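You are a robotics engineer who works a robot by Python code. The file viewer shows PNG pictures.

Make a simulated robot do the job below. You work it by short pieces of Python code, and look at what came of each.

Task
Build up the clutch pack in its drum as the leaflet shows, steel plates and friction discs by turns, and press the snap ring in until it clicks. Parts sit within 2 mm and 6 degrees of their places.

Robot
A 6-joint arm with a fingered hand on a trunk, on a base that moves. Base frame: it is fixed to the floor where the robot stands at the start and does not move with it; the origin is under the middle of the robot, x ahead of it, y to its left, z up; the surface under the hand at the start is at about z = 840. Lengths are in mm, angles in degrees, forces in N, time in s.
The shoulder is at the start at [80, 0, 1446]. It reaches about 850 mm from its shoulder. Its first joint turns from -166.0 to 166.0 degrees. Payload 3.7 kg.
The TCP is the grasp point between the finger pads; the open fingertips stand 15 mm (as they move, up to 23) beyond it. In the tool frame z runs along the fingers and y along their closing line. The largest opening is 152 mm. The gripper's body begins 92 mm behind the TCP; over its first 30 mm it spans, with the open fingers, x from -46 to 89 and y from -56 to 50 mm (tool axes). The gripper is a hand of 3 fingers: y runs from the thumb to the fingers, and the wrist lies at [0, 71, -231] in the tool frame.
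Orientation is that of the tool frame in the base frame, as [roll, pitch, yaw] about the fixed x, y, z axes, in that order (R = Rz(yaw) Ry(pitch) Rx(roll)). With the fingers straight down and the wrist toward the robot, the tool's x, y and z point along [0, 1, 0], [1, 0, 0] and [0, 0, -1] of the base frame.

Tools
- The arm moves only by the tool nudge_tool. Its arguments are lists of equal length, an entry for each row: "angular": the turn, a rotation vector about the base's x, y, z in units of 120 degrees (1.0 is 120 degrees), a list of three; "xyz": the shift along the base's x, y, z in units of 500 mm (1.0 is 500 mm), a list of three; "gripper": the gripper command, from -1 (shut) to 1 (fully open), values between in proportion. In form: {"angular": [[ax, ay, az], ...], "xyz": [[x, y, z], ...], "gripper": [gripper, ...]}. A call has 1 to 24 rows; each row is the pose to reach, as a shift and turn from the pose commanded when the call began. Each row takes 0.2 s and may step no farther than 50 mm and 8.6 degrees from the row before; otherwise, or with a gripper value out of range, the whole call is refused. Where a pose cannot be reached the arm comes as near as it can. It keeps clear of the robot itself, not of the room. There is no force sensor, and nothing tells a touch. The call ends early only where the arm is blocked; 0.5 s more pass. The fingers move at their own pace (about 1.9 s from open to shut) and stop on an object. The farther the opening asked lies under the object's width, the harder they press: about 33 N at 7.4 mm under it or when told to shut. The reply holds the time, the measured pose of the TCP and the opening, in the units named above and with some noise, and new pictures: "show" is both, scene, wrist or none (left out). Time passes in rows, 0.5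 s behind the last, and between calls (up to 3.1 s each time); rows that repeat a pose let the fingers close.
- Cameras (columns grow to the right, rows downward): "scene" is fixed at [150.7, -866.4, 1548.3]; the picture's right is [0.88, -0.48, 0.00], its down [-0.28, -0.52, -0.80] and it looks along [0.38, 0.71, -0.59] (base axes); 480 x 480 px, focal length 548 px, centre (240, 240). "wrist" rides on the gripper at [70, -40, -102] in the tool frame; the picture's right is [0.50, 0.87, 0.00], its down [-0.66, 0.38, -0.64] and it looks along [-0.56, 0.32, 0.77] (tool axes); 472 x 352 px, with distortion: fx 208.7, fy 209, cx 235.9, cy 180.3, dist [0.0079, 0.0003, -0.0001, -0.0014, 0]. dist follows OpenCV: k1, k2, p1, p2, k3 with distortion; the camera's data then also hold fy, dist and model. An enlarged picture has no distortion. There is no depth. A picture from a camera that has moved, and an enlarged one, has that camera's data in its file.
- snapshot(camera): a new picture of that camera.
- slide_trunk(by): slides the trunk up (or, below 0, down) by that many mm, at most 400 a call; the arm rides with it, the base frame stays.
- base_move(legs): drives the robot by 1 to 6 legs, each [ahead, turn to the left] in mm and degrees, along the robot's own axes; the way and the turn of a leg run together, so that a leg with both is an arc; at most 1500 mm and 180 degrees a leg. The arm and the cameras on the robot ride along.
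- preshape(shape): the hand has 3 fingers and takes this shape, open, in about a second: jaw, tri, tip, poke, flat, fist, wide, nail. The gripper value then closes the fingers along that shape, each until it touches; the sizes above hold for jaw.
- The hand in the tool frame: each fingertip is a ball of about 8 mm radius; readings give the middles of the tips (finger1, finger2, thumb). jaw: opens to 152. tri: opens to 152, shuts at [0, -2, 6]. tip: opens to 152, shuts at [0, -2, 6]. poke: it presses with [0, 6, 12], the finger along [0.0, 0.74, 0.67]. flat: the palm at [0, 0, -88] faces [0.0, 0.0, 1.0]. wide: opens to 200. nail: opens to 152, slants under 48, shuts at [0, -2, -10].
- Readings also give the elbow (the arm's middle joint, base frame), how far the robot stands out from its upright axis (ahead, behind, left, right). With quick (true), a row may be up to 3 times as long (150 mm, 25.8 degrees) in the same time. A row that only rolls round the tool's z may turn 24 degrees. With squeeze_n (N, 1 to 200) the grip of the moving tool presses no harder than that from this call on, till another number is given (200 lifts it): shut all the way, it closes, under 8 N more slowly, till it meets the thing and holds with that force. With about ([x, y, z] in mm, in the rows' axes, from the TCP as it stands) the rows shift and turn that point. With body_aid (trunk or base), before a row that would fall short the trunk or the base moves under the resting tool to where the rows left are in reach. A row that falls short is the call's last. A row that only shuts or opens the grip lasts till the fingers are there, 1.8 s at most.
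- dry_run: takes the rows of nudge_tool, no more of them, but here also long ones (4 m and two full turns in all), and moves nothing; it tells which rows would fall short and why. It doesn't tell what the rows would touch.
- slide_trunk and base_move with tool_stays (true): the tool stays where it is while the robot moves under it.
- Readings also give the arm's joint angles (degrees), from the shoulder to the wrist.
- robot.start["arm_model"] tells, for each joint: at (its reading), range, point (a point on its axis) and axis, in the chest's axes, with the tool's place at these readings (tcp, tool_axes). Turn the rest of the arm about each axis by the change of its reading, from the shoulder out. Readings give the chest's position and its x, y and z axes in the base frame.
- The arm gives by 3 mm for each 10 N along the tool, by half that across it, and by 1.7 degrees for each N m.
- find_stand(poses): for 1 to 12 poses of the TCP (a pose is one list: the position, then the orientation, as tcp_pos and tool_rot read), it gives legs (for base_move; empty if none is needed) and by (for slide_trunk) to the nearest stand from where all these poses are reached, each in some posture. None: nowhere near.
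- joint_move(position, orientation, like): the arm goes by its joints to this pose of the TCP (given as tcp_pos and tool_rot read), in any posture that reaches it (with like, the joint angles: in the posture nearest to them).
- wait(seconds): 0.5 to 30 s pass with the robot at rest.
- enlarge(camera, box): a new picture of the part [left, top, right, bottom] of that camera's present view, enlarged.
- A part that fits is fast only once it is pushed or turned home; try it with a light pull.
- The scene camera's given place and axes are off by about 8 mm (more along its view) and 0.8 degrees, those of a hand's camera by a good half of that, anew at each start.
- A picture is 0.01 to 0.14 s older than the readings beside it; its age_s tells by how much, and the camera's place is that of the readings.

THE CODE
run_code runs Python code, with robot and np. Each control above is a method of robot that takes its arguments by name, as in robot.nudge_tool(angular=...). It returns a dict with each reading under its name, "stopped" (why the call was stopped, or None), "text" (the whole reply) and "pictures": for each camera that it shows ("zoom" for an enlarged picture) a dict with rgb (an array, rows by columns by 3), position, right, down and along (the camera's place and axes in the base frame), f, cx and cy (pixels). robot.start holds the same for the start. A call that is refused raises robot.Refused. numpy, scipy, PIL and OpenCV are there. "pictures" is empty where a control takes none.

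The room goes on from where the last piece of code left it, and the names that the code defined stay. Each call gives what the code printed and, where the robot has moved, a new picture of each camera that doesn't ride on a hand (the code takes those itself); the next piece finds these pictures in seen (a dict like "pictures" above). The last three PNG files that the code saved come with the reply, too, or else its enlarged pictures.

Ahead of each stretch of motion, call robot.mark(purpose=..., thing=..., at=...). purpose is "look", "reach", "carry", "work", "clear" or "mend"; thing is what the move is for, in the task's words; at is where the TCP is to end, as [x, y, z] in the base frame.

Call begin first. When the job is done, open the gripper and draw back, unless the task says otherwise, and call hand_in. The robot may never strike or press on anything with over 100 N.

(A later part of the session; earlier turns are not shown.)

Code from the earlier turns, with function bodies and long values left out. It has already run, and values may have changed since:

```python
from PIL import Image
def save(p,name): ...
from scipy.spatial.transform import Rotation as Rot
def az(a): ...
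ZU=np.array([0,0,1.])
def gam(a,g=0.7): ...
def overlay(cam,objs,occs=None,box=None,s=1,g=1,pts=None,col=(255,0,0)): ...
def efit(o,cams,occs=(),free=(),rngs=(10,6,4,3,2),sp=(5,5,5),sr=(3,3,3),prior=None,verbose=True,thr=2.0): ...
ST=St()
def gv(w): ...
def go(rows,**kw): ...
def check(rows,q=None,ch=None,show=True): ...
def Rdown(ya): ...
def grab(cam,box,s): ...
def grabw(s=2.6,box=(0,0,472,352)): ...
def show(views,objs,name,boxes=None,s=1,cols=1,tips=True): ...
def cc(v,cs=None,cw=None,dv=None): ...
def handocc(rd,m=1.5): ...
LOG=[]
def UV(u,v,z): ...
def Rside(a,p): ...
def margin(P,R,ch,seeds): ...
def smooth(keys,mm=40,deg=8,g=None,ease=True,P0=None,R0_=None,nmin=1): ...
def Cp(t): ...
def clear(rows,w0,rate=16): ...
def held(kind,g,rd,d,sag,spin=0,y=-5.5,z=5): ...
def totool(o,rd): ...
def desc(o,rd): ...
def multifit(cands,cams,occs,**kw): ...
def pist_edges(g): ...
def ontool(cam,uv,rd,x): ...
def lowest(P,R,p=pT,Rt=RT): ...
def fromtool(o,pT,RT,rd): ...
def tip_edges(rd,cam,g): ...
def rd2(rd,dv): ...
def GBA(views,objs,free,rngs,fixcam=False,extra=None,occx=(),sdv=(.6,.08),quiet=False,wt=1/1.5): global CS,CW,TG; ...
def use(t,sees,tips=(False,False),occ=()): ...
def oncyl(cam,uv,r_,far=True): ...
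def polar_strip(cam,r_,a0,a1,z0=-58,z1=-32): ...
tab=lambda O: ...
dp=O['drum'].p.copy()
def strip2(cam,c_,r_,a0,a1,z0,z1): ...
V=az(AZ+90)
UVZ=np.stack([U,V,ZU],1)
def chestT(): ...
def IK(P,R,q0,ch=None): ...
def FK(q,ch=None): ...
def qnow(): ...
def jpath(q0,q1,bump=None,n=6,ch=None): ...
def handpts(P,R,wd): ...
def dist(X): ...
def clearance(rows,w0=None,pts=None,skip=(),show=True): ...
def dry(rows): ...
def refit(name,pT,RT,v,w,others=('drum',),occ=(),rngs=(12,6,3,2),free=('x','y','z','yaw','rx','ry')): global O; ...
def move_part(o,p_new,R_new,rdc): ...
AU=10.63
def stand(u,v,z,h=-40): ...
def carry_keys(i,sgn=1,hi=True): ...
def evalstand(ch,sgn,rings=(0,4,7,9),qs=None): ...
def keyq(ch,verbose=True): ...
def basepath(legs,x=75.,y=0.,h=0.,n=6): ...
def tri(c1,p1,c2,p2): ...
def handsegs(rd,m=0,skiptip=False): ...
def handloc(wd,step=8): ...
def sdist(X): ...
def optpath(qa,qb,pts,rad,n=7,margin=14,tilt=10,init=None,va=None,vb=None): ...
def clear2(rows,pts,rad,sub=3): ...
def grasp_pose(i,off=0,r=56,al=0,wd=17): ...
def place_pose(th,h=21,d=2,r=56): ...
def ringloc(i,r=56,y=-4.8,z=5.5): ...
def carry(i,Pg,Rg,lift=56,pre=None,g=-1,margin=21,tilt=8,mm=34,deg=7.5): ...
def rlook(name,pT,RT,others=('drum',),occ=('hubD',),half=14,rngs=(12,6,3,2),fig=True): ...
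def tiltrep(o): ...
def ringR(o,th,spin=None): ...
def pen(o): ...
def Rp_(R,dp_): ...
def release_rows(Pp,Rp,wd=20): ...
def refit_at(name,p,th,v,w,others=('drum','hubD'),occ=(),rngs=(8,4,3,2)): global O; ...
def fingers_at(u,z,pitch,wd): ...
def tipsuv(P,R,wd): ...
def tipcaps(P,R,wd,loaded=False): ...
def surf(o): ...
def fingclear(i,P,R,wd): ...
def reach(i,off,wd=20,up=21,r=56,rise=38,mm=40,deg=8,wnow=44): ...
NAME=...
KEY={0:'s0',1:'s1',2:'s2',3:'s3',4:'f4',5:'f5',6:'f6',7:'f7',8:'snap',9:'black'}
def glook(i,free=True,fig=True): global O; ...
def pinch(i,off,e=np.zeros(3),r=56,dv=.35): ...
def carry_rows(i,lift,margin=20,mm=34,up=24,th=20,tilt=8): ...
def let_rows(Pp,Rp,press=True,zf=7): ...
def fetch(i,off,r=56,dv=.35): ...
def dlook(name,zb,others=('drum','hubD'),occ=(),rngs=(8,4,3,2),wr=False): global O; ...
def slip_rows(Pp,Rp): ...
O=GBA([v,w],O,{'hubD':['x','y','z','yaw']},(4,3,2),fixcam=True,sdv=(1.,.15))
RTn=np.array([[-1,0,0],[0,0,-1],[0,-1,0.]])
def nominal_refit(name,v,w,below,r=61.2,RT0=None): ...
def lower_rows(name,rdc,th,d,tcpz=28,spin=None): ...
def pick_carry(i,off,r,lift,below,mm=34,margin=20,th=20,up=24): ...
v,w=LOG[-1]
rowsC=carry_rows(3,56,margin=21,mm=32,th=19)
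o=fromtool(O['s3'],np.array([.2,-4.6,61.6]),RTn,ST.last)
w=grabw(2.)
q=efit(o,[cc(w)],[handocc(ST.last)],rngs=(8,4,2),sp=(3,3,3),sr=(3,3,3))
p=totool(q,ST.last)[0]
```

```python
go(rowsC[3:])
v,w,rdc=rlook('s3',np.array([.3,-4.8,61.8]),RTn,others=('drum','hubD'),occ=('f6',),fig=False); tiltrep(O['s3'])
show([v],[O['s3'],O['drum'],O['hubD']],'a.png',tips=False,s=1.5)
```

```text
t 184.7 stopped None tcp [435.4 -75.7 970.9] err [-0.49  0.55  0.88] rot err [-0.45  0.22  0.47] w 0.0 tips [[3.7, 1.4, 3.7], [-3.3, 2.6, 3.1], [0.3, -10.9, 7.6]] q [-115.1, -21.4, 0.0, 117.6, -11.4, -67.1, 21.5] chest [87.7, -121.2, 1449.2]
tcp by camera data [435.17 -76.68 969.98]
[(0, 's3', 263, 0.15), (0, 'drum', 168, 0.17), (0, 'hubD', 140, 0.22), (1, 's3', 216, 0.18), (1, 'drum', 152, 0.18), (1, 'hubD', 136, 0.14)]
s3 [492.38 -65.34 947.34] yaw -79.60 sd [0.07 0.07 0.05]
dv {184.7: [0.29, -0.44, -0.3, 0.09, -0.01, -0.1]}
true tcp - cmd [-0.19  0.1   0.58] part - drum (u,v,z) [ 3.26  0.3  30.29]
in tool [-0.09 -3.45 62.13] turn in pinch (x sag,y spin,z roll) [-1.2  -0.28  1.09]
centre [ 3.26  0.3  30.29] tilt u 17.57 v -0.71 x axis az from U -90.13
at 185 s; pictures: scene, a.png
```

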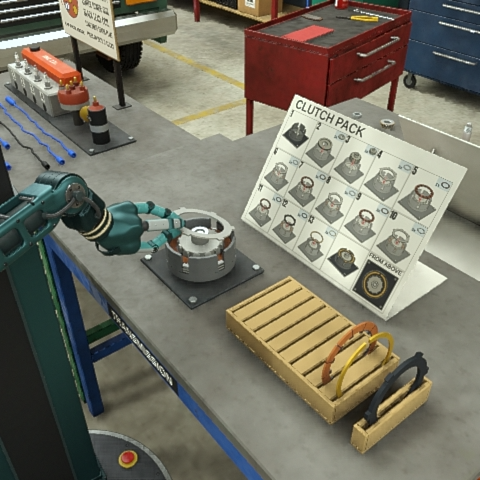

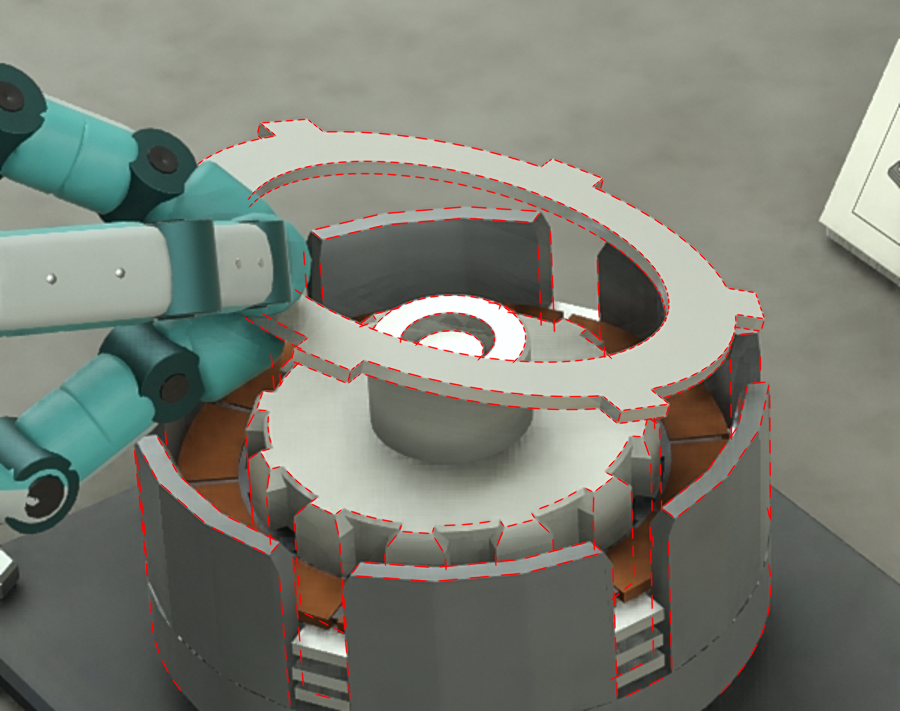

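```python
rowsL=lower_rows('s3',rdc,19,1.9,tcpz=27.8,spin=-90); rowsR=let_rows(*rowsL[-1][:2],press=False)
check(rowsL+rowsR); assert dry(rowsL+rowsR)
r=go(rowsL+rowsR)
v,w=dlook('s3',-21,occ=('f6',))
```

```text
tcp [-55.13  -0.2   27.8 ] ring centre z 3.7 lowest -18.0 pen (0, 0) turn [-0.63  1.42  0.24]
rows 10 max err 0.0 min [-115.  -21.  112.  -12. -102.   14.] max [-110.  -10.  119.   -2.  -64.   22.] end [-110.  -10.  119.   -2. -102.   14.] max step 12.6
dry: every row is in reach
t 187.2 stopped None tcp [427.  -77.7 950. ] err [0.96 0.44 0.94] rot err [-0.06  0.29  0.47] w 38.0 tips [[22.9, 13.3, 6.3], [-23.4, 12.5, 5.9], [-0.1, -27.3, 6.0]] q [-109.4, -9.9, 0.0, 118.9, -1.8, -102.4, 13.6] chest [88.2, -120.2, 1448.7]
tcp by camera data [425.74 -78.89 949.28]
[(0, 's3', 117, 0.3), (0, 'drum', 202, 0.14), (0, 'hubD', 152, 0.21), (1, 's3', 74, 0.25), (1, 'drum', 165, 0.2), (1, 'hubD', 92, 0.18)]
s3 [489.54 -65.94 897.58] yaw -79.44 sd [0.09 0.1  0.09]
dv {187.2: [-0.92, -0.06, -1.18, 0.05, -0.06, -0.01]}
centre [  0.36   0.23 -19.48] tilt u -0.04 v -0.01 x axis az from U -90.07
expected centre z -19.475
at 187 s; pictures: scene, a.png
```

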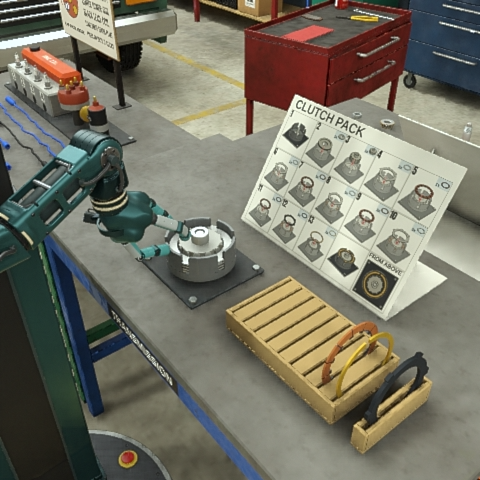

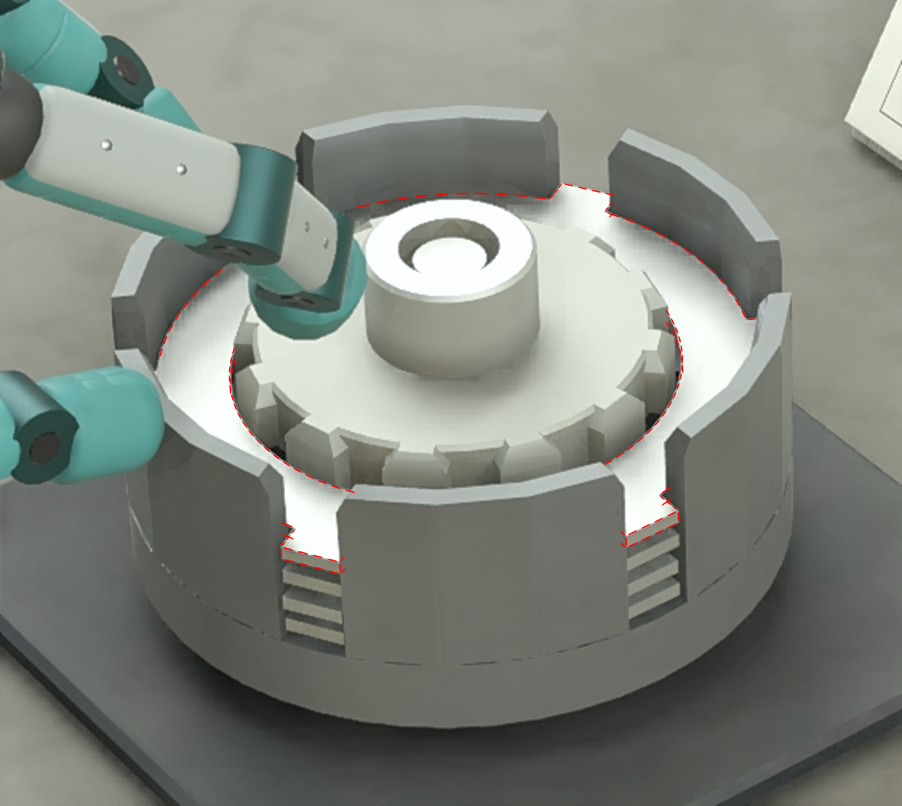

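```python
O=GBA([v,w],O,{'hubD':['x','y','z','yaw']},(4,3,2),fixcam=True,sdv=(1.,.15)); print((O['hubD'].p-dp)@UVZ)
def pick_carry(i,off,r,lift,below,mm=34,margin=20,th=20,up=24):
    rows,Pg=fetch(i,off,r)
    robot.mark(purpose='reach',thing=NAME[i],at=Pg.round(1).tolist())
    go(rows); v,w,rdc,e=glook(i,fig=False); pT,RT=totool(O[KEY[i]],rdc); print('in tool',pT); save(w,'b.png')
    T=np.array(ST.last['fingertips'])
    assert abs(pT[0])<3 and abs(pT[1]+4.7)<3.5 and abs(pT[2]-r-5)<3 and -17<T[2,1]<-9.3
    rowsC=carry_rows(i,lift,margin=margin,mm=mm,th=th,up=up)
    robot.mark(purpose='carry',thing=NAME[i],at=place_pose(th)[0].round(1).tolist())
    go(rowsC)
    v,w,rdc=rlook(KEY[i],np.array([.3,-4.8,r+5.7]),RTn,others=('drum','hubD'),occ=(below,),fig=False); tiltrep(O[KEY[i]])
    show([v],[O[KEY[i]],O['drum'],O['hubD']],'b.png',tips=False,s=1.5)
    return v,w,rdc
v,w,rdc=pick_carry(7,7.5,55.6,56,'s3',th=18.5)
```

```text
[(0, 's3', 116, 0.3), (0, 'drum', 202, 0.14), (0, 'hubD', 153, 0.15), (1, 's3', 74, 0.22), (1, 'drum', 165, 0.2), (1, 'hubD', 90, 0.14)]
hubD [489.2  -66.3  879.21] yaw -139.51 sd [0.08 0.09 0.08]
dv {187.2: [-0.93, -0.06, -1.16, 0.05, -0.06, -0.0]}
[ -0.05  -0.06 -37.84]
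ik 0.0 0.0 cost 20.6 rows 15 clear [15 18 28 39 59 73 87 92 97 71 41 26 25 20  8]
z [960, 970, 978, 985, 991, 996, 1000, 1004, 1007, 1010, 1010, 1010, 1008, 1002, 988]
rows 15 max err 0.0 min [-109.  -10.   79.  -29. -112. -124.] max [-60.  30. 125.  -3. -79.  11.] end [ -61.   30.   79.  -29.  -79. -123.] max step 15.8
dry: every row is in reach
finger room {8: [33.7, 33.7, 2.1]} rows 22
t 192.6 stopped None tcp [ 563.2 -445.1  967.1] err [ 0.9  -0.19 -0.59] rot err [-0.12  0.08  0.26] w 2.2 tips [[4.0, 2.1, 4.2], [-2.7, 2.3, 3.5], [-0.6, -11.3, 7.1]] q [-61.2, 29.4, 0.0, 74.2, -29.7, -75.5, -120.9] chest [87.6, -121.3, 1449.3]
tcp by camera data [ 563.04 -443.78  968.4 ]
[(0, 'f7', 129, 0.14), (0, 'snap', 150, 0.16), (0, 'black', 43, 0.06), (1, 'f7', 104, 0.18), (1, 'snap', 105, 0.21), (1, 'black', 156, 0.2)]
f7 [ 571.15 -447.56  906.39] yaw 10.58 sd [0.15 0.16 0.28]
dv {192.6: [-0.2, -0.1, -0.5, 0.1, -0.03, -0.08]}
true-cmd (u,v,z) [ 0.63 -0.41 -1.1 ] [-0.    0.05  0.18]
ring moved [ 0.19  0.25 -0.43] [0.68 0.48 0.03]
tips - ring [[-11.0, 5.9, 55.5], [-4.5, 6.1, 57.1], [-6.0, -7.5, 53.2]]
in tool [ 0.3  -3.84 60.68]
ik 0.0 0.0 cost 16.4 rows 19 clear [-26 -15  12  22  26  30  34  36  39  41  44  30  21  20  20  21  24  25   8]
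x tilt [-7, -7, -7, -8, -8, -7, -7, -6, -6, -5, -5, -5, -4, -4, -3, -2, -1, 0, 0]
z [984, 1017, 1030, 1033, 1033, 1033, 1030, 1027, 1023, 1018, 1014, 1010, 1006, 1002, 998, 995, 993, 986, 969]
rows 19 max err 0.0 min [-115.  -22.   77.  -29. -111. -125.] max [-55.  36. 124.  13. -65.  22.] end [-115.  -22.  117.  -12.  -65.   22.] max step 20.1
dry: every row is in reach
t 196.9 stopped None tcp [434.8 -75.6 971.2] err [-0.88  0.69  1.21] rot err [-0.28 -0.15  0.07] w 2.2 tips [[4.0, 2.1, 4.2], [-2.7, 2.3, 3.5], [-0.7, -11.2, 5.7]] q [-115.7, -21.6, 0.0, 117.2, -12.2, -65.8, 22.8] chest [87.4, -121.0, 1449.3]
tcp by camera data [434.95 -76.54 971.88]
[(0, 'f7', 326, 0.22), (0, 'drum', 162, 0.15), (0, 'hubD', 140, 0.18), (1, 'f7', 233, 0.36), (1, 'drum', 146, 0.22), (1, 'hubD', 130, 0.16)]
f7 [491.35 -64.51 948.61] yaw -79.16 sd [0.06 0.07 0.05]
dv {196.9: [0.91, 0.24, -0.13, 0.08, -0.02, 0.02]}
true tcp - cmd [0.03 0.93 1.09] part - drum (u,v,z) [ 2.4   1.31 31.55]
in tool [ 0.4  -3.99 60.85] turn in pinch (x sag,y spin,z roll) [-0.78  0.52  1.24]
centre [ 2.4   1.31 31.55] tilt u 17.09 v -1.06 x axis az from U -89.62
at 197 s; pictures: scene, b.png
```

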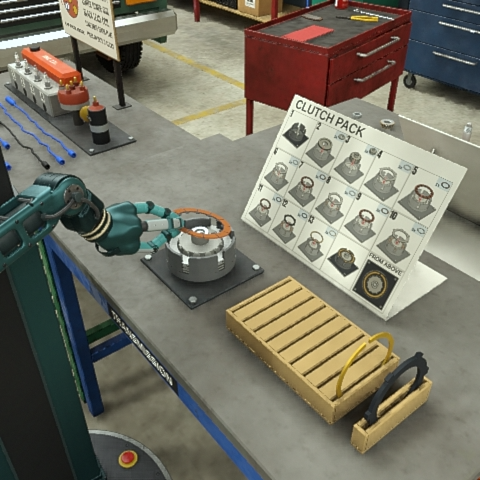

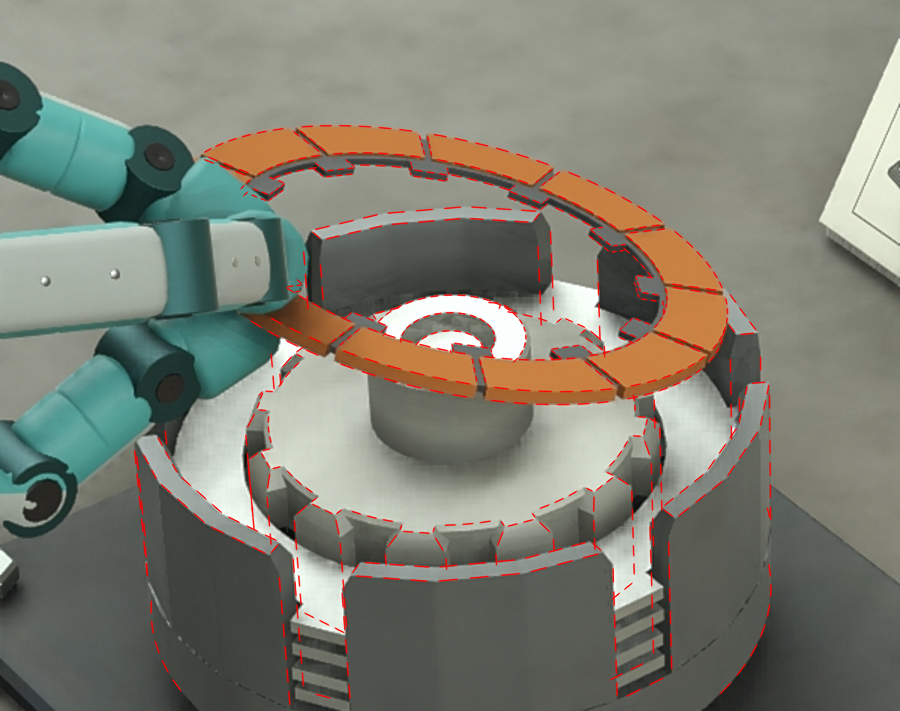

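```python
rowsL=lower_rows('f7',rdc,18.5,2.8,tcpz=27.3,spin=-90.15); rowsR=slip_rows(*rowsL[-1][:2])
check(rowsL+rowsR); assert dry(rowsL+rowsR)
r=go(rowsL+rowsR)
v,w=dlook('f7',-18,occ=('s3',))
```

```text
tcp [-53.41  -0.05  27.3 ] ring centre z 4.5 lowest -16.4 pen (0, 0) turn [-1.17  1.42 -0.34]
rows 11 max err 0.0 min [-116.  -21.  112.  -13. -100.   15.] max [-111.  -13.  122.   -4.  -63.   24.] end [-111.  -13.  122.   -4. -100.   15.] max step 10.9
dry: every row is in reach
t 199.6 stopped None tcp [414.3 -82.1 954.6] err [-0.21  0.25  0.24] rot err [0.19 0.13 0.04] w 20.7 tips [[15.4, 9.3, 6.2], [-16.1, 8.7, 5.9], [0.7, -18.5, 5.7]] q [-111.3, -13.0, 0.0, 121.9, -3.5, -100.6, 15.2] chest [87.7, -120.9, 1449.3]
tcp by camera data [413.47 -83.05 954.82]
[(0, 'f7', 173, 0.4), (0, 'drum', 206, 0.15), (0, 'hubD', 162, 0.16), (1, 'f7', 79, 0.23), (1, 'drum', 163, 0.17), (1, 'hubD', 106, 0.12)]
f7 [489.56 -66.02 900.58] yaw -79.60 sd [0.09 0.11 0.09]
dv {199.6: [-0.07, 0.21, 0.37, 0.01, -0.05, 0.06]}
centre [  0.36   0.16 -16.47] tilt u -0.01 v 0.02 x axis az from U -90.23
expected centre z -16.475
at 200 s; pictures: scene, a.png
```

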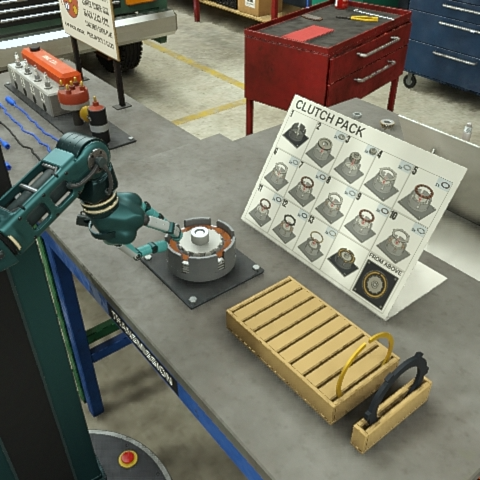

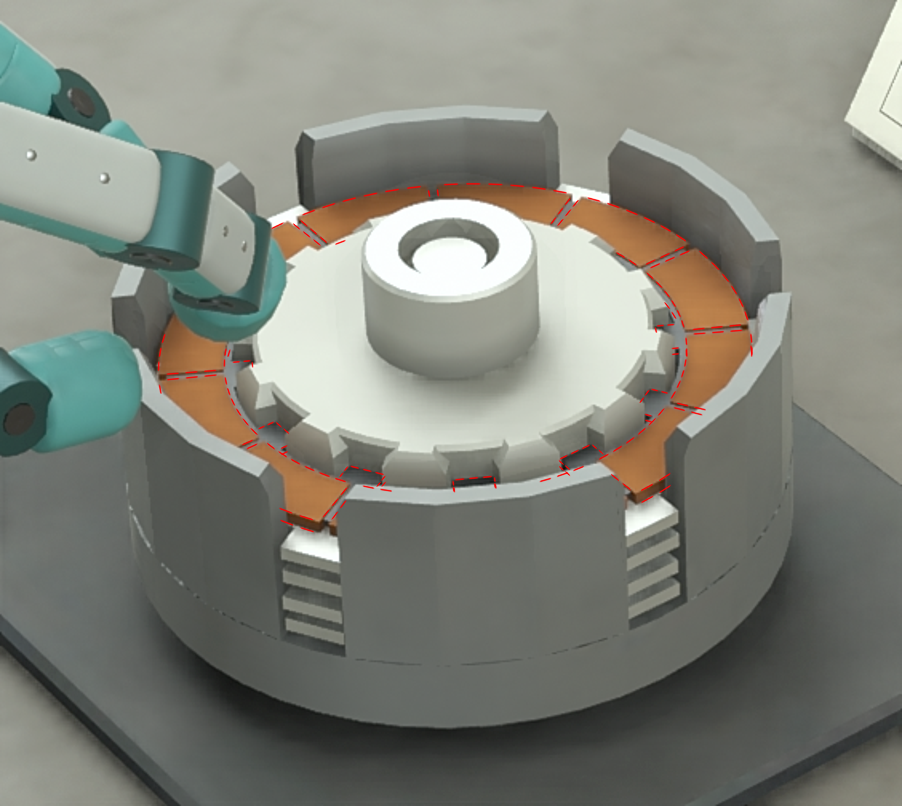

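```python
def fetch(i,off,r=56,dv=.35,wd=20):
    rows,Pg,Rg=reach(i,off,r=r,wd=wd); Pg=Pg+V*dv; g=rows[-1][2]
    rows+=[(Pg-Rg[:,2]*11,Rg,g),(Pg-Rg[:,2]*3,Rg,g),(Pg,Rg,g),(Pg,Rg,g),(Pg,Rg,-1),(Pg,Rg,-1),(Pg,Rg,-1)]
    print('finger room',fingclear(i,Pg,Rg,wd),'rows',len(rows)); check(rows); assert dry(rows)
    return rows,Pg
rows,Pg=fetch(9,0,55.5,dv=1.4,wd=25)
robot.mark(purpose='reach',thing=NAME[9],at=Pg.round(1).tolist())
r=go(rows); v,w,rdc,e=glook(9); pT,RT=totool(O['black'],rdc); print(pT,RT.round(3))
```

```text
ik 0.0 0.0 cost 29.9 rows 17 clear [25 28 37 49 67 82 89 94 99 93 62 36 30 26 23 19  9]
z [965, 975, 984, 990, 995, 999, 1003, 1007, 1010, 1013, 1015, 1017, 1017, 1015, 1012, 1004, 989]
rows 17 max err 0.0 min [-111.  -13.   40.  -33. -113. -123.] max [-55.  50. 127.  -4. -66.  12.] end [ -56.   50.   40.  -33.  -66. -122.] max step 15.2
dry: every row is in reach
finger room {8: [29.9, 29.9, 65.3]} rows 24
rows 24 max err 0.0 min [-111.  -13.   32.  -35. -113. -123.] max [-55.  51. 127.  -4. -61.  12.] end [ -56.   51.   32.  -35.  -61. -118.] max step 15.2
dry: every row is in reach
t 206.3 stopped None tcp [ 585.3 -530.7  970.4] err [-1.62 -0.02  1.42] rot err [-0.17  0.37  0.07] w 5.6 tips [[3.6, 2.2, 4.0], [-4.1, 1.8, 3.5], [0.1, -14.3, 6.0]] q [-55.8, 51.1, 0.0, 33.0, -35.0, -61.4, -118.3] chest [87.9, -121.4, 1449.3]
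tcp by camera data [ 586.89 -531.81  970.54]
[(0, 'black', 136, 0.14), (0, 'snap', 44, 0.13), (1, 'black', 109, 0.19), (1, 'snap', 119, 0.13)]
black [ 588.11 -536.14  908.64] yaw 10.49 sd [0.14 0.12 0.25]
dv {206.3: [2.24, 0.1, -1.54, 0.02, -0.09, -0.04]}
true-cmd (u,v,z) [ 0.62 -0.04 -0.12] [-0.1   0.31  0.03]
ring moved [ 0.16 -0.06  0.95] [ 0.62  0.28 -0.12]
tips - ring [[-3.2, 7.7, 56.2], [4.5, 7.3, 56.7], [0.3, -8.8, 54.3]]
[ 0.14 -5.44 60.24] [[-1.    0.    0.  ]
 [-0.   -0.01 -1.  ]
 [-0.   -1.    0.01]]
at 206 s; pictures: scene, a.png, b.png
```

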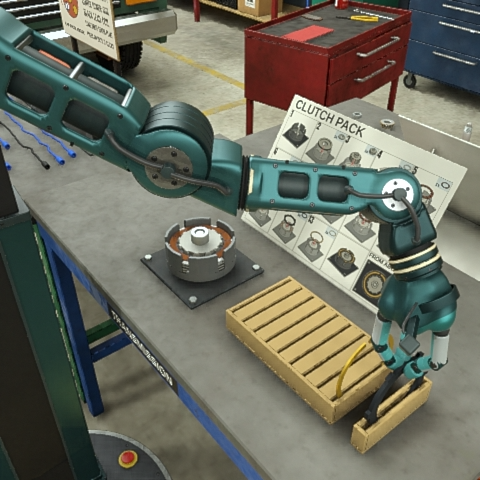

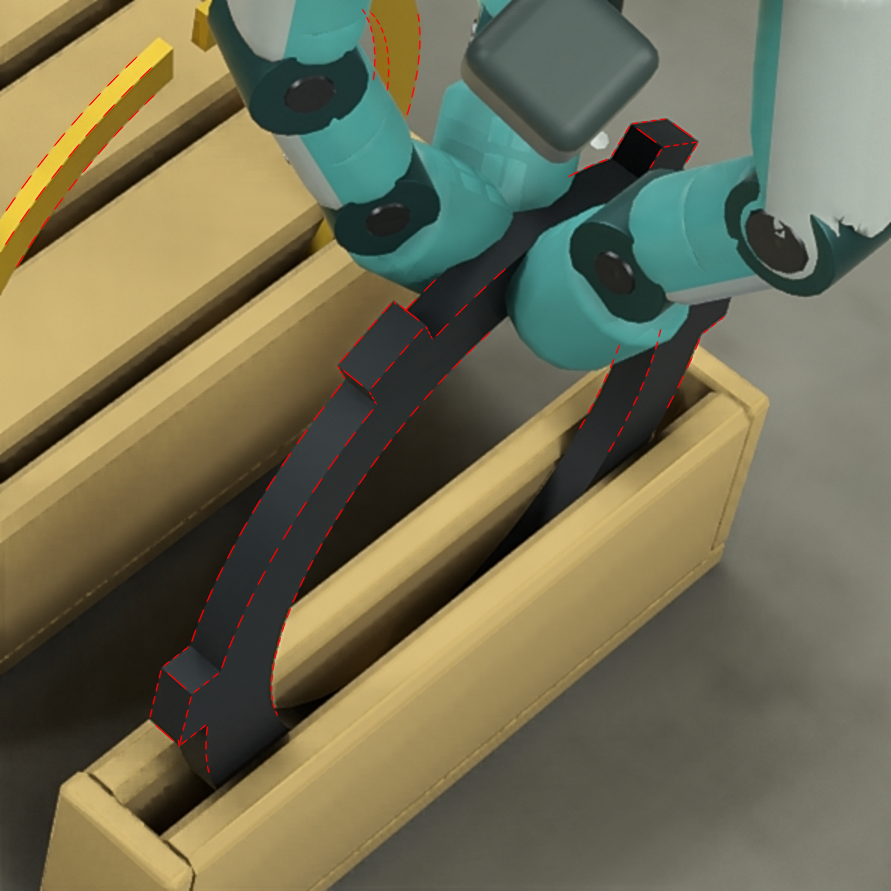

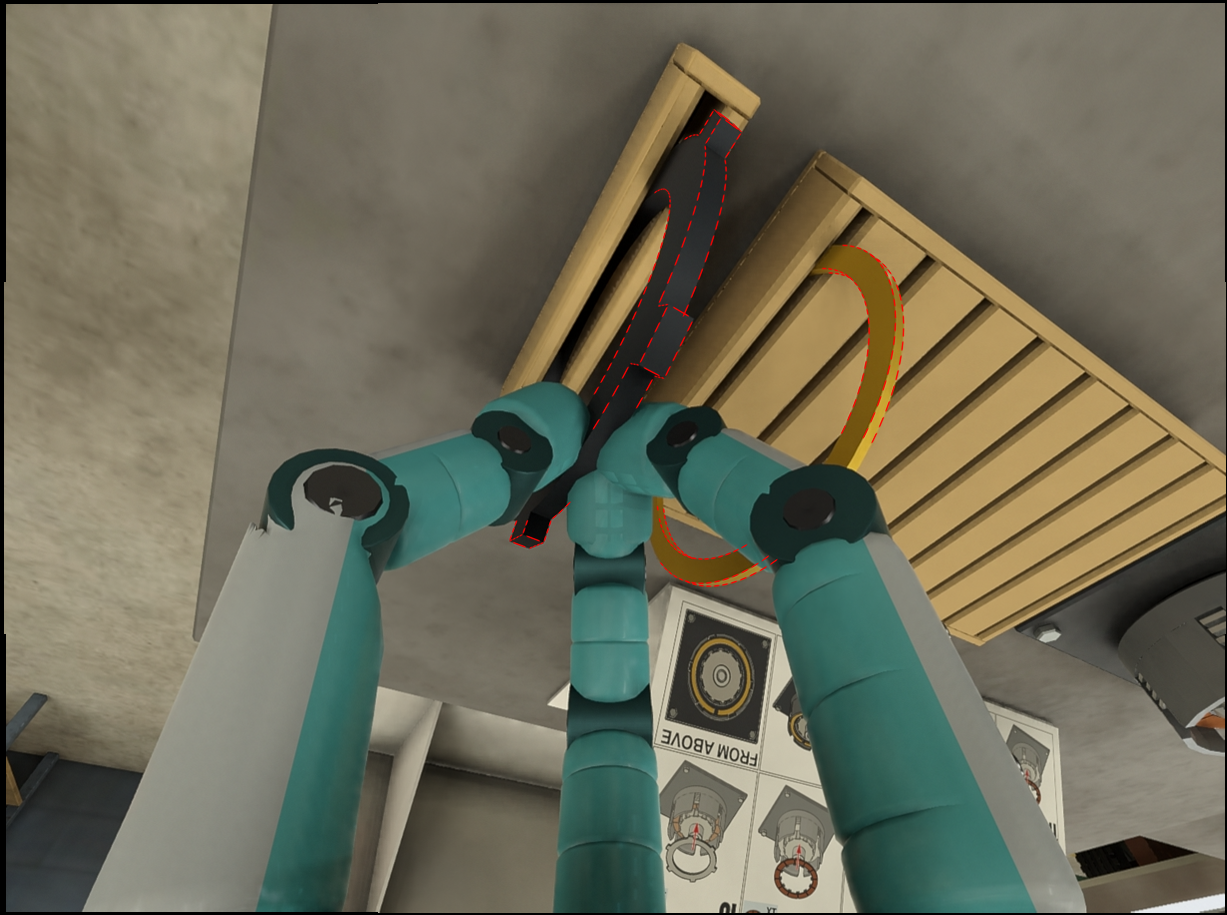

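```python
rowsC=carry_rows(9,70,margin=25,mm=30,th=16.5,up=27,tilt=3)
print('pitch',[int(np.degrees(np.arctan2(-R[2,2],R[2,1]))) for P,R,g in rowsC]); print([(P@UVZ).round().astype(int).tolist() for P,R,g in rowsC])
```

```text
ik 0.0 0.0 cost 29.2 rows 25 clear [-19 -17  12  40  25  20  26  48  72  96 105  97  90  87  86  86  87  72  60  51  43  39  38  30  15]
x tilt [0, 0, 0, -1, -2, -2, -3, -3, -3, -3, -3, -3, -3, -3, -3, -3, -3, -3, -2, -2, -2, -1, -1, 0, 0]
z [983, 1013, 1042, 1071, 1098, 1111, 1120, 1121, 1116, 1108, 1097, 1085, 1074, 1064, 1055, 1046, 1038, 1030, 1023, 1015, 1008, 1003, 999, 987, 972]
rows 25 max err 0.0 min [-116.  -23.   39.  -33. -112. -128.] max [-48.  60. 124.  19. -63.  24.] end [-116.  -23.  117.  -13.  -63.   24.] max step 18.4
dry: every row is in reach
pitch [90, 90, 89, 84, 79, 73, 67, 61, 55, 49, 44, 39, 35, 33, 30, 28, 27, 25, 23, 22, 20, 19, 18, 16, 16]
[[479, -630, 984], [479, -630, 1013], [479, -630, 1043], [480, -628, 1072], [482, -622, 1098], [484, -612, 1111], [487, -595, 1120], [490, -577, 1121], [492, -556, 1116], [495, -533, 1109], [496, -507, 1098], [496, -480, 1085], [495, -453, 1074], [491, -425, 1064], [486, -398, 1055], [480, -370, 1047], [474, -343, 1039], [466, -315, 1031], [459, -288, 1023], [450, -261, 1016], [441, -234, 1009], [432, -206, 1004], [422, -179, 1000], [413, -155, 988], [413, -155, 973]]
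at 206 s; pictures: scene
```

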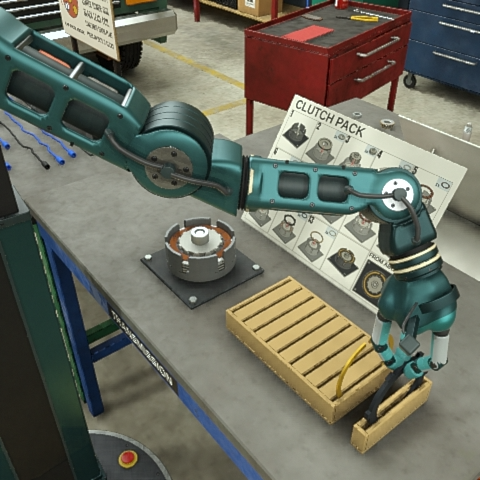

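```python
robot.mark(purpose='carry',thing=NAME[9],at=place_pose(16.5)[0].round(1).tolist())
go(rowsC[:13])
o=fromtool(O['black'],pT,RT,ST.last); w=grabw(2.); q=efit(o,[cc(w)],[handocc(ST.last)],rngs=(12,8,4,2),sp=(3,3,3),sr=(3,3,3)); p,R_=totool(q,ST.last); turn=Rot.from_matrix(R_@RT.T).as_rotvec(degrees=True); print(p,turn,q.inl)
Image.fromarray(overlay(cc(w),[q],[q,handocc(ST.last)])).save('a.png')
if q.inl>70 and np.abs(turn).max()<4 and abs(p[2]-pT[2])<2.5:
    go(rowsC[13:])
    v,w,rdc=rlook('black',p,R_,others=('drum','hubD'),occ=('f7',),fig=False); tiltrep(O['black'])
    show([v],[O['black'],O['drum'],O['hubD']],'b.png',tips=False,s=1.5)
```

```text
t 210.2 stopped None tcp [ 568.8 -353.4 1074.4] err [-0.79  0.54  0.2 ] rot err [-0.03 -0.1   0.13] w 5.5 tips [[3.6, 2.2, 4.0], [-2.8, 2.6, 3.6], [0.1, -14.3, 6.0]] q [-49.4, 32.1, 0.0, 85.2, 15.1, -112.6, -82.8] chest [88.1, -121.5, 1449.3]
steel n [219] inl 209 p [ 596.85 -318.4  1032.86] dx [-0.5  -0.41  1.97 -2.1  -0.19 -0.64] sd [0.08 0.22 0.06 0.05 0.06 0.13] {}
[ 0.64 -7.41 60.68] [2.1  0.65 0.18] 209
t 213.6 stopped None tcp [435.  -76.2 973. ] err [0.12 0.24 0.14] rot err [-0.17  0.37  0.27] w 5.7 tips [[3.6, 2.2, 4.0], [-2.8, 2.6, 3.6], [0.1, -14.3, 6.0]] q [-115.3, -22.3, 0.0, 117.1, -12.4, -63.3, 22.6] chest [87.7, -121.0, 1449.3]
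tcp by camera data [435.91 -77.88 973.6 ]
[(0, 'black', 263, 0.2), (0, 'drum', 159, 0.17), (0, 'hubD', 126, 0.23), (1, 'black', 215, 0.34), (1, 'drum', 141, 0.19), (1, 'hubD', 139, 0.16)]
black [490.74 -66.09 948.55] yaw -79.38 sd [0.07 0.07 0.05]
dv {213.6: [0.88, -0.45, 0.85, 0.04, -0.04, 0.1]}
true tcp - cmd [ 1.   -0.22  0.99] part - drum (u,v,z) [ 1.51 -0.14 31.49]
in tool [-0.07 -8.56 60.73] turn in pinch (x sag,y spin,z roll) [ 0.99 -0.87 -0.01]
centre [ 1.51 -0.14 31.49] tilt u 18.67 v -0.20 x axis az from U -89.97
at 214 s; pictures: scene, a.png, b.png
```

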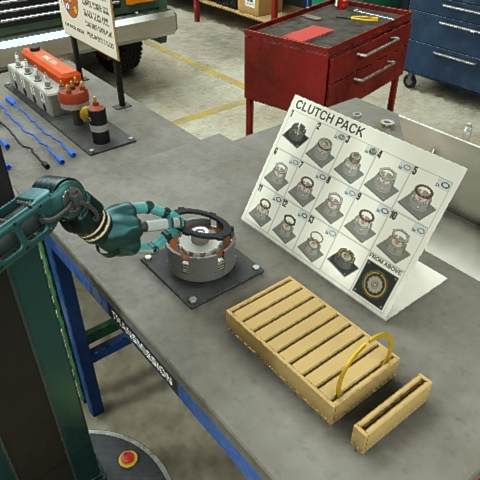

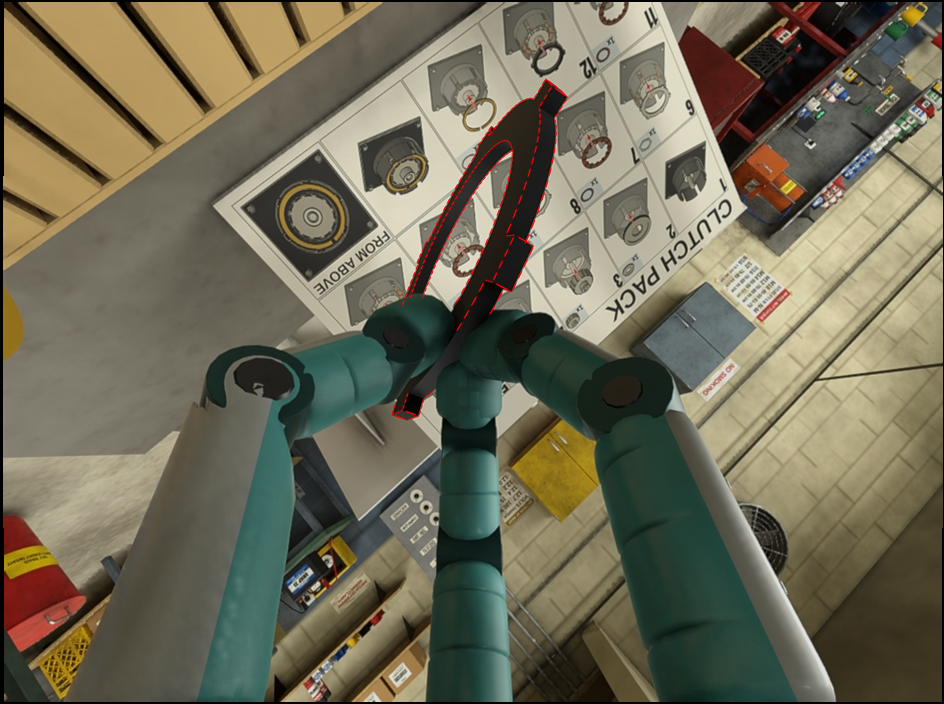

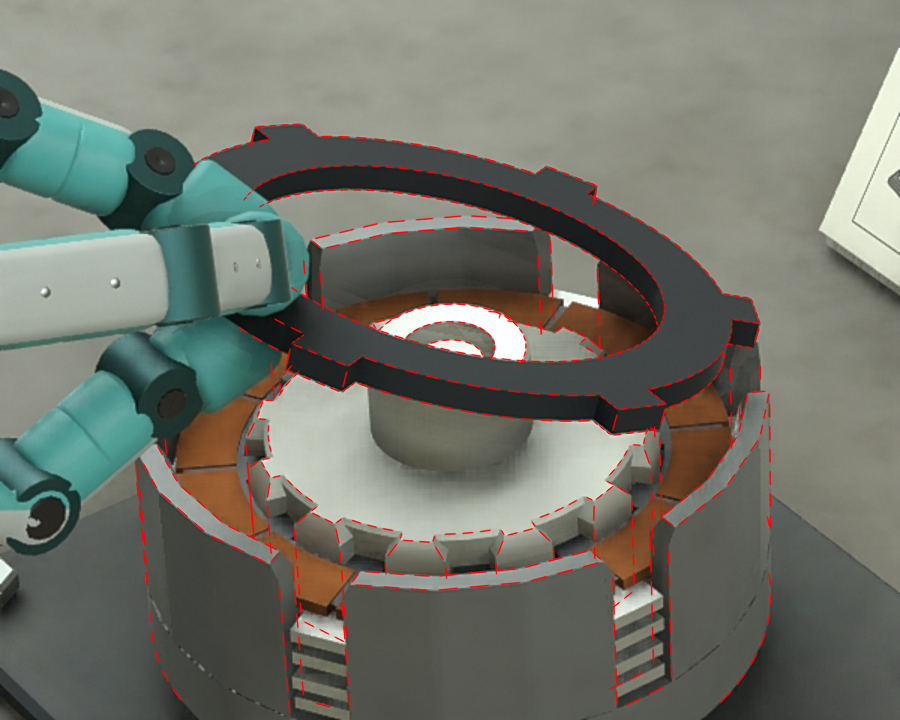

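```python
for d in(0.5,1,1.5,2,2.5,3): rowsL=lower_rows('black',rdc,17.3,d,tcpz=31.2,spin=-90)
```

```text
tcp [-56.42   0.02  31.2 ] ring centre z 8.2 lowest -13.2 pen (5, 0) turn [-0.19 -1.37  0.  ]
tcp [-55.92   0.02  31.2 ] ring centre z 8.2 lowest -13.2 pen (1, 0) turn [-0.19 -1.37  0.  ]
tcp [-55.42   0.02  31.2 ] ring centre z 8.2 lowest -13.2 pen (0, 0) turn [-0.19 -1.37  0.  ]
tcp [-54.92   0.02  31.2 ] ring centre z 8.2 lowest -13.2 pen (0, 0) turn [-0.19 -1.37  0.  ]
tcp [-54.42   0.02  31.2 ] ring centre z 8.2 lowest -13.2 pen (0, 0) turn [-0.19 -1.37  0.  ]
tcp [-53.92   0.02  31.2 ] ring centre z 8.2 lowest -13.2 pen (0, 0) turn [-0.19 -1.37  0.  ]
at 214 s; pictures: none, as the robot has not moved
```

```python
rowsL=lower_rows('black',rdc,17.3,2.3,tcpz=31.,spin=-90); Pp,Rp=rowsL[-1][:2]; g=gv(20)
rowsR=[(Pp+UV(u_,v_,z_),Rp_(Rp,p_),g) for u_,v_,z_,p_ in[(0,0,1.8,0),(1,0,2,4),(0,0,.3,11),(-6,0,-1,17),(-14,0,-.5,22),(-21,-1,3,25),(-23,-2,8,26)]]
for P,R,g in rowsR: print(tipsuv(P,R,20).tolist())
check(rowsL+rowsR); assert dry(rowsL+rowsR)
r=go(rowsL+rowsR)
v,w=dlook('black',-15,occ=('f7',),wr=True)
```

```text
tcp [-54.62   0.02  31.  ] ring centre z 8.0 lowest -13.4 pen (0, 0) turn [-0.19 -1.37  0.  ]
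[[-46.5, 15.6, 39.9], [-53.4, -0.0, 13.9]]
[[-45.1, 15.6, 39.6], [-53.7, -0.0, 14.0]]
[[-45.3, 15.6, 36.8], [-57.0, -0.0, 12.5]]
[[-50.8, 15.6, 34.5], [-65.0, -0.0, 11.5]]
[[-58.5, 15.6, 34.1], [-74.5, -0.0, 12.5]]
[[-65.3, 14.6, 37.1], [-82.5, -1.0, 16.3]]
[[-67.2, 13.6, 41.9], [-84.8, -2.0, 21.4]]
rows 12 max err 0.0 min [-116.  -23.  110.  -15. -100.   15.] max [-111.  -14.  122.   -3.  -55.   26.] end [-111.  -14.  122.   -3. -100.   15.] max step 11.6
dry: every row is in reach
t 216.5 stopped None tcp [413.3 -81.8 956.3] err [-0.01  0.7   0.24] rot err [-0.14  0.04  0.28] w 21.0 tips [[15.3, 8.5, 5.6], [-14.8, 9.2, 5.4], [0.8, -18.9, 5.4]] q [-110.6, -13.5, 0.0, 122.5, -2.7, -100.1, 14.5] chest [87.2, -121.1, 1449.3]
tcp by camera data [412.11 -82.57 957.08]
[(0, 'black', 166, 0.21), (0, 'drum', 200, 0.15), (0, 'hubD', 163, 0.18), (1, 'black', 112, 0.19), (1, 'drum', 157, 0.19), (1, 'hubD', 100, 0.15)]
black [488.51 -66.3  905.09] yaw -79.34 sd [0.09 0.1  0.08]
dv {216.5: [-0.67, -0.32, 0.18, 0.08, 0.03, 0.14]}
centre [ -0.72   0.07 -11.97] tilt u 0.01 v 0.02 x axis az from U -89.97
expected centre z -12.0
at 216 s; pictures: scene, a.png, b.png
```

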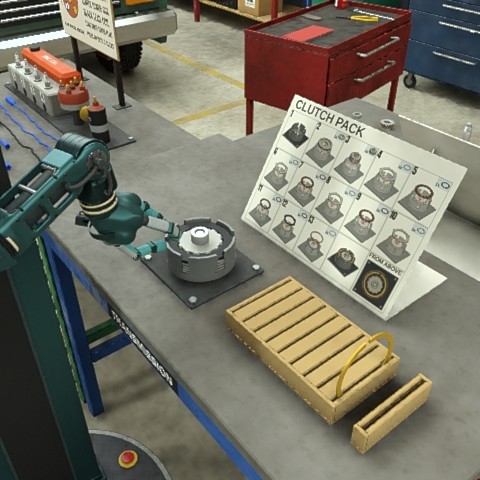

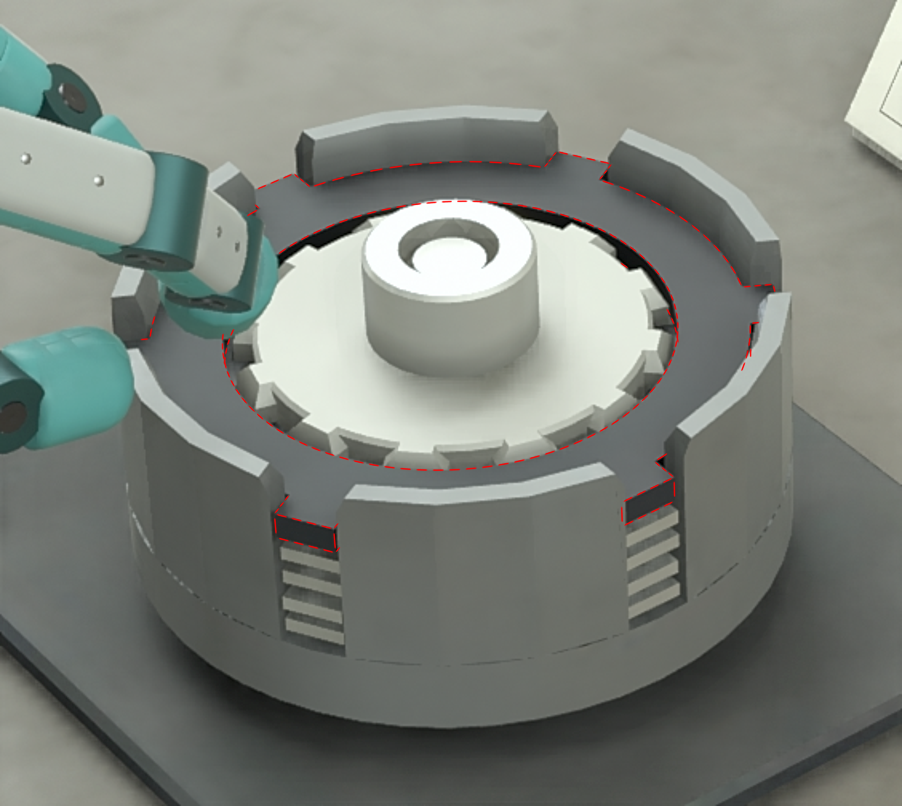

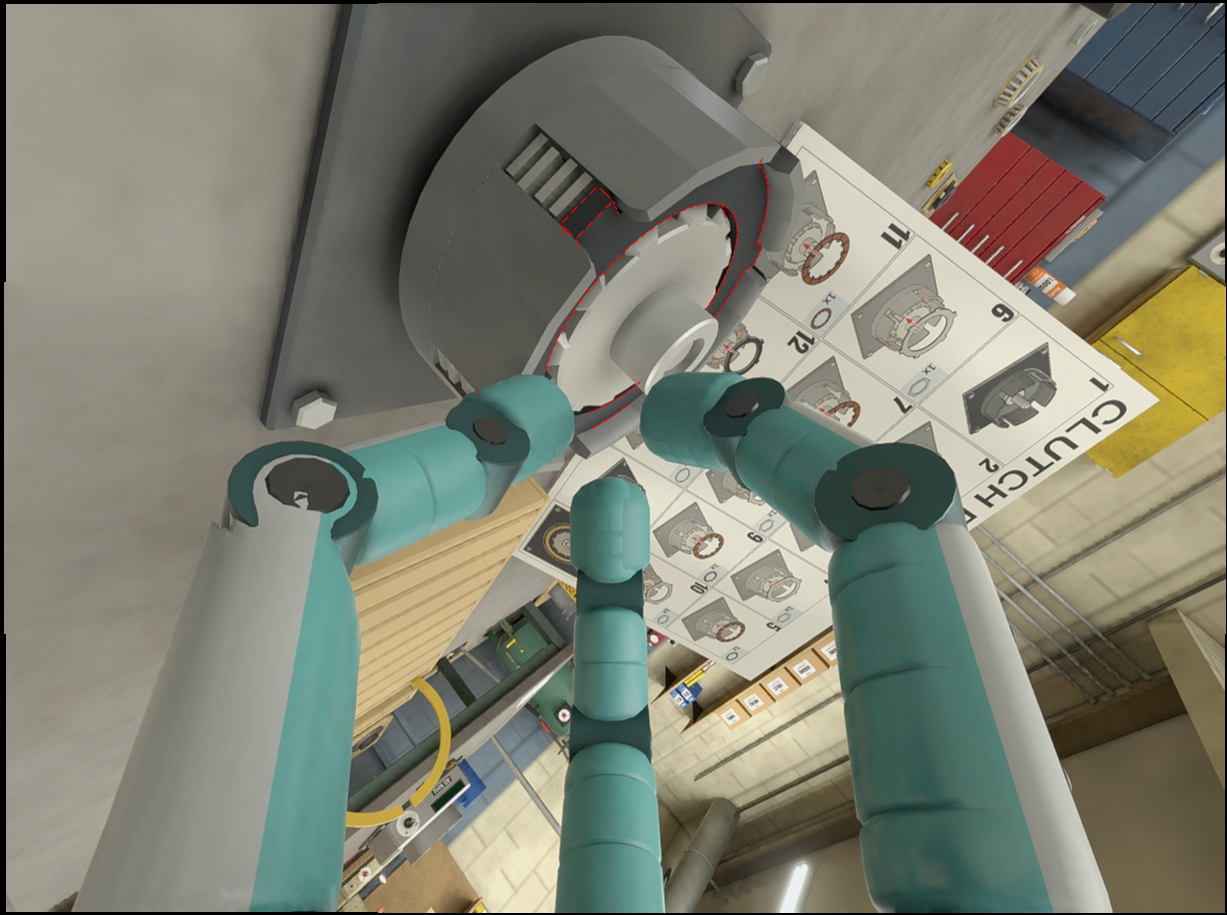

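```python
L=grab('scene',(280,215,410,320),6); Image.fromarray(L['rgb']).resize((1170,945),Image.BICUBIC).save('a.png')
c,A=chestT()
for dz in(0,30):
    ch=(c+[0,0,dz],A); print('chest +',dz)
    for a in(60,90,100,110,120):
        out=[]
        for p in(14,22,30):
            R=Rside(AU+a,p); P=dp-az(AU+a)*60+ZU*28
            q,e=IK(P,R,np.array([-60.,15,100,40,-100,-100]),ch); out.append('%s e%.0f'%(q.round().astype(int),e))
        print(' a',a,' | '.join(out))
    for b in(37.4,60,75,90):
        P,R=grasp_pose(8,b,58); q,e=IK(P,R,np.array([-50.,10,100,0,-40,-110]),ch); print(' grip',b,q.round(),round(e,1))
    for y in(90,150,210):
        for z in(5,35):
            q,e=IK(dp+ZU*z,Rdown(AU+y),np.array([-110.,15,100,-40,-100,-y]),ch); print(' press',y,z,q.round(),round(e,1))
```

```text
chest + 0
 a 60 [-63   5  83  36 -89 -92] e0 | [-67   5  89  28 -93 -86] e0 | [-71   5  95  20 -97 -81] e0
 a 90 [ -68   36   34   32  -88 -123] e0 | [ -70   30   52   25  -94 -116] e0 | [ -73   26   63   19  -97 -111] e0
 a 100 [ -71   43   22   28  -87 -131] e21 | [ -73   44   25   24  -85 -128] e0 | [ -75   35   48   17  -93 -120] e0
 a 110 [ -74   45   22   24  -90 -135] e43 | [ -76   47   22   20  -86 -133] e24 | [ -78   51   15   16  -79 -132] e0
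 a 120 [ -77   47   22   21  -91 -140] e61 | [ -79   48   22   17  -88 -138] e43 | [ -80   49   22   13  -85 -137] e24
 grip 37.4 [ -45.   13.   88.   -5.  -49. -124.] 0.0
 grip 60 [ -35.    7.   78.   40.  -23. -154.] 0.0
 grip 75 [ -27.   10.   57.  105.  -26. -172.] 160.0
 grip 90 [ -23.   20.   19.  147.  -46. -172.] 307.4
 press 90 5 [-112.   23.   75.  -40. -107.  -82.] 0.0
 press 90 35 [-112.   24.   81.  -41. -112.  -86.] 0.0
 press 150 5 [-110.   11.   93.  -28.  -76. -135.] 0.0
 press 150 35 [-110.   12.   99.  -27.  -81. -138.] 0.0
 press 210 5 [ -99.   12.   95.   17.  -70. -172.] 132.6
 press 210 35 [ -99.   13.  100.   17.  -76. -172.] 125.5
chest + 30
 a 60 [-63   7  75  36 -84 -97] e0 | [-67   5  82  28 -87 -90] e0 | [-71   5  88  20 -91 -84] e0
 a 90 [ -68   39   22   31  -80 -127] e11 | [ -70   33   39   25  -85 -120] e0 | [ -73   28   54   19  -90 -113] e0
 a 100 [ -71   41   22   27  -84 -131] e34 | [ -73   43   22   23  -81 -129] e15 | [ -75   39   34   17  -83 -123] e0
 a 110 [ -74   43   22   24  -86 -135] e54 | [ -76   44   22   20  -83 -134] e36 | [ -78   45   22   15  -80 -131] e17
 a 120 [ -77   45   22   21  -88 -140] e72 | [ -79   46   22   17  -85 -139] e54 | [ -80   47   22   13  -81 -137] e35
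 grip 37.4 [ -45.   13.   81.   -5.  -42. -123.] 0.0
 grip 60 [ -35.    8.   69.   55.  -18. -170.] 0.0
 grip 75 [ -24.   16.   40.  120.  -31. -172.] 235.1
 grip 90 [-29.  19.  23. -30.  47. -73.] 35.9
 press 90 5 [-112.   24.   68.  -39. -102.  -77.] 0.0
 press 90 35 [-112.   23.   75.  -40. -107.  -82.] 0.0
 press 150 5 [-110.   11.   87.  -29.  -70. -132.] 0.0
 press 150 35 [-110.   11.   93.  -28.  -76. -135.] 0.0
 press 210 5 [ -99.   11.   89.   18.  -64. -172.] 140.3
 press 210 35 [ -99.   12.   95.   17.  -70. -172.] 132.6
at 216 s; pictures: a.png
```

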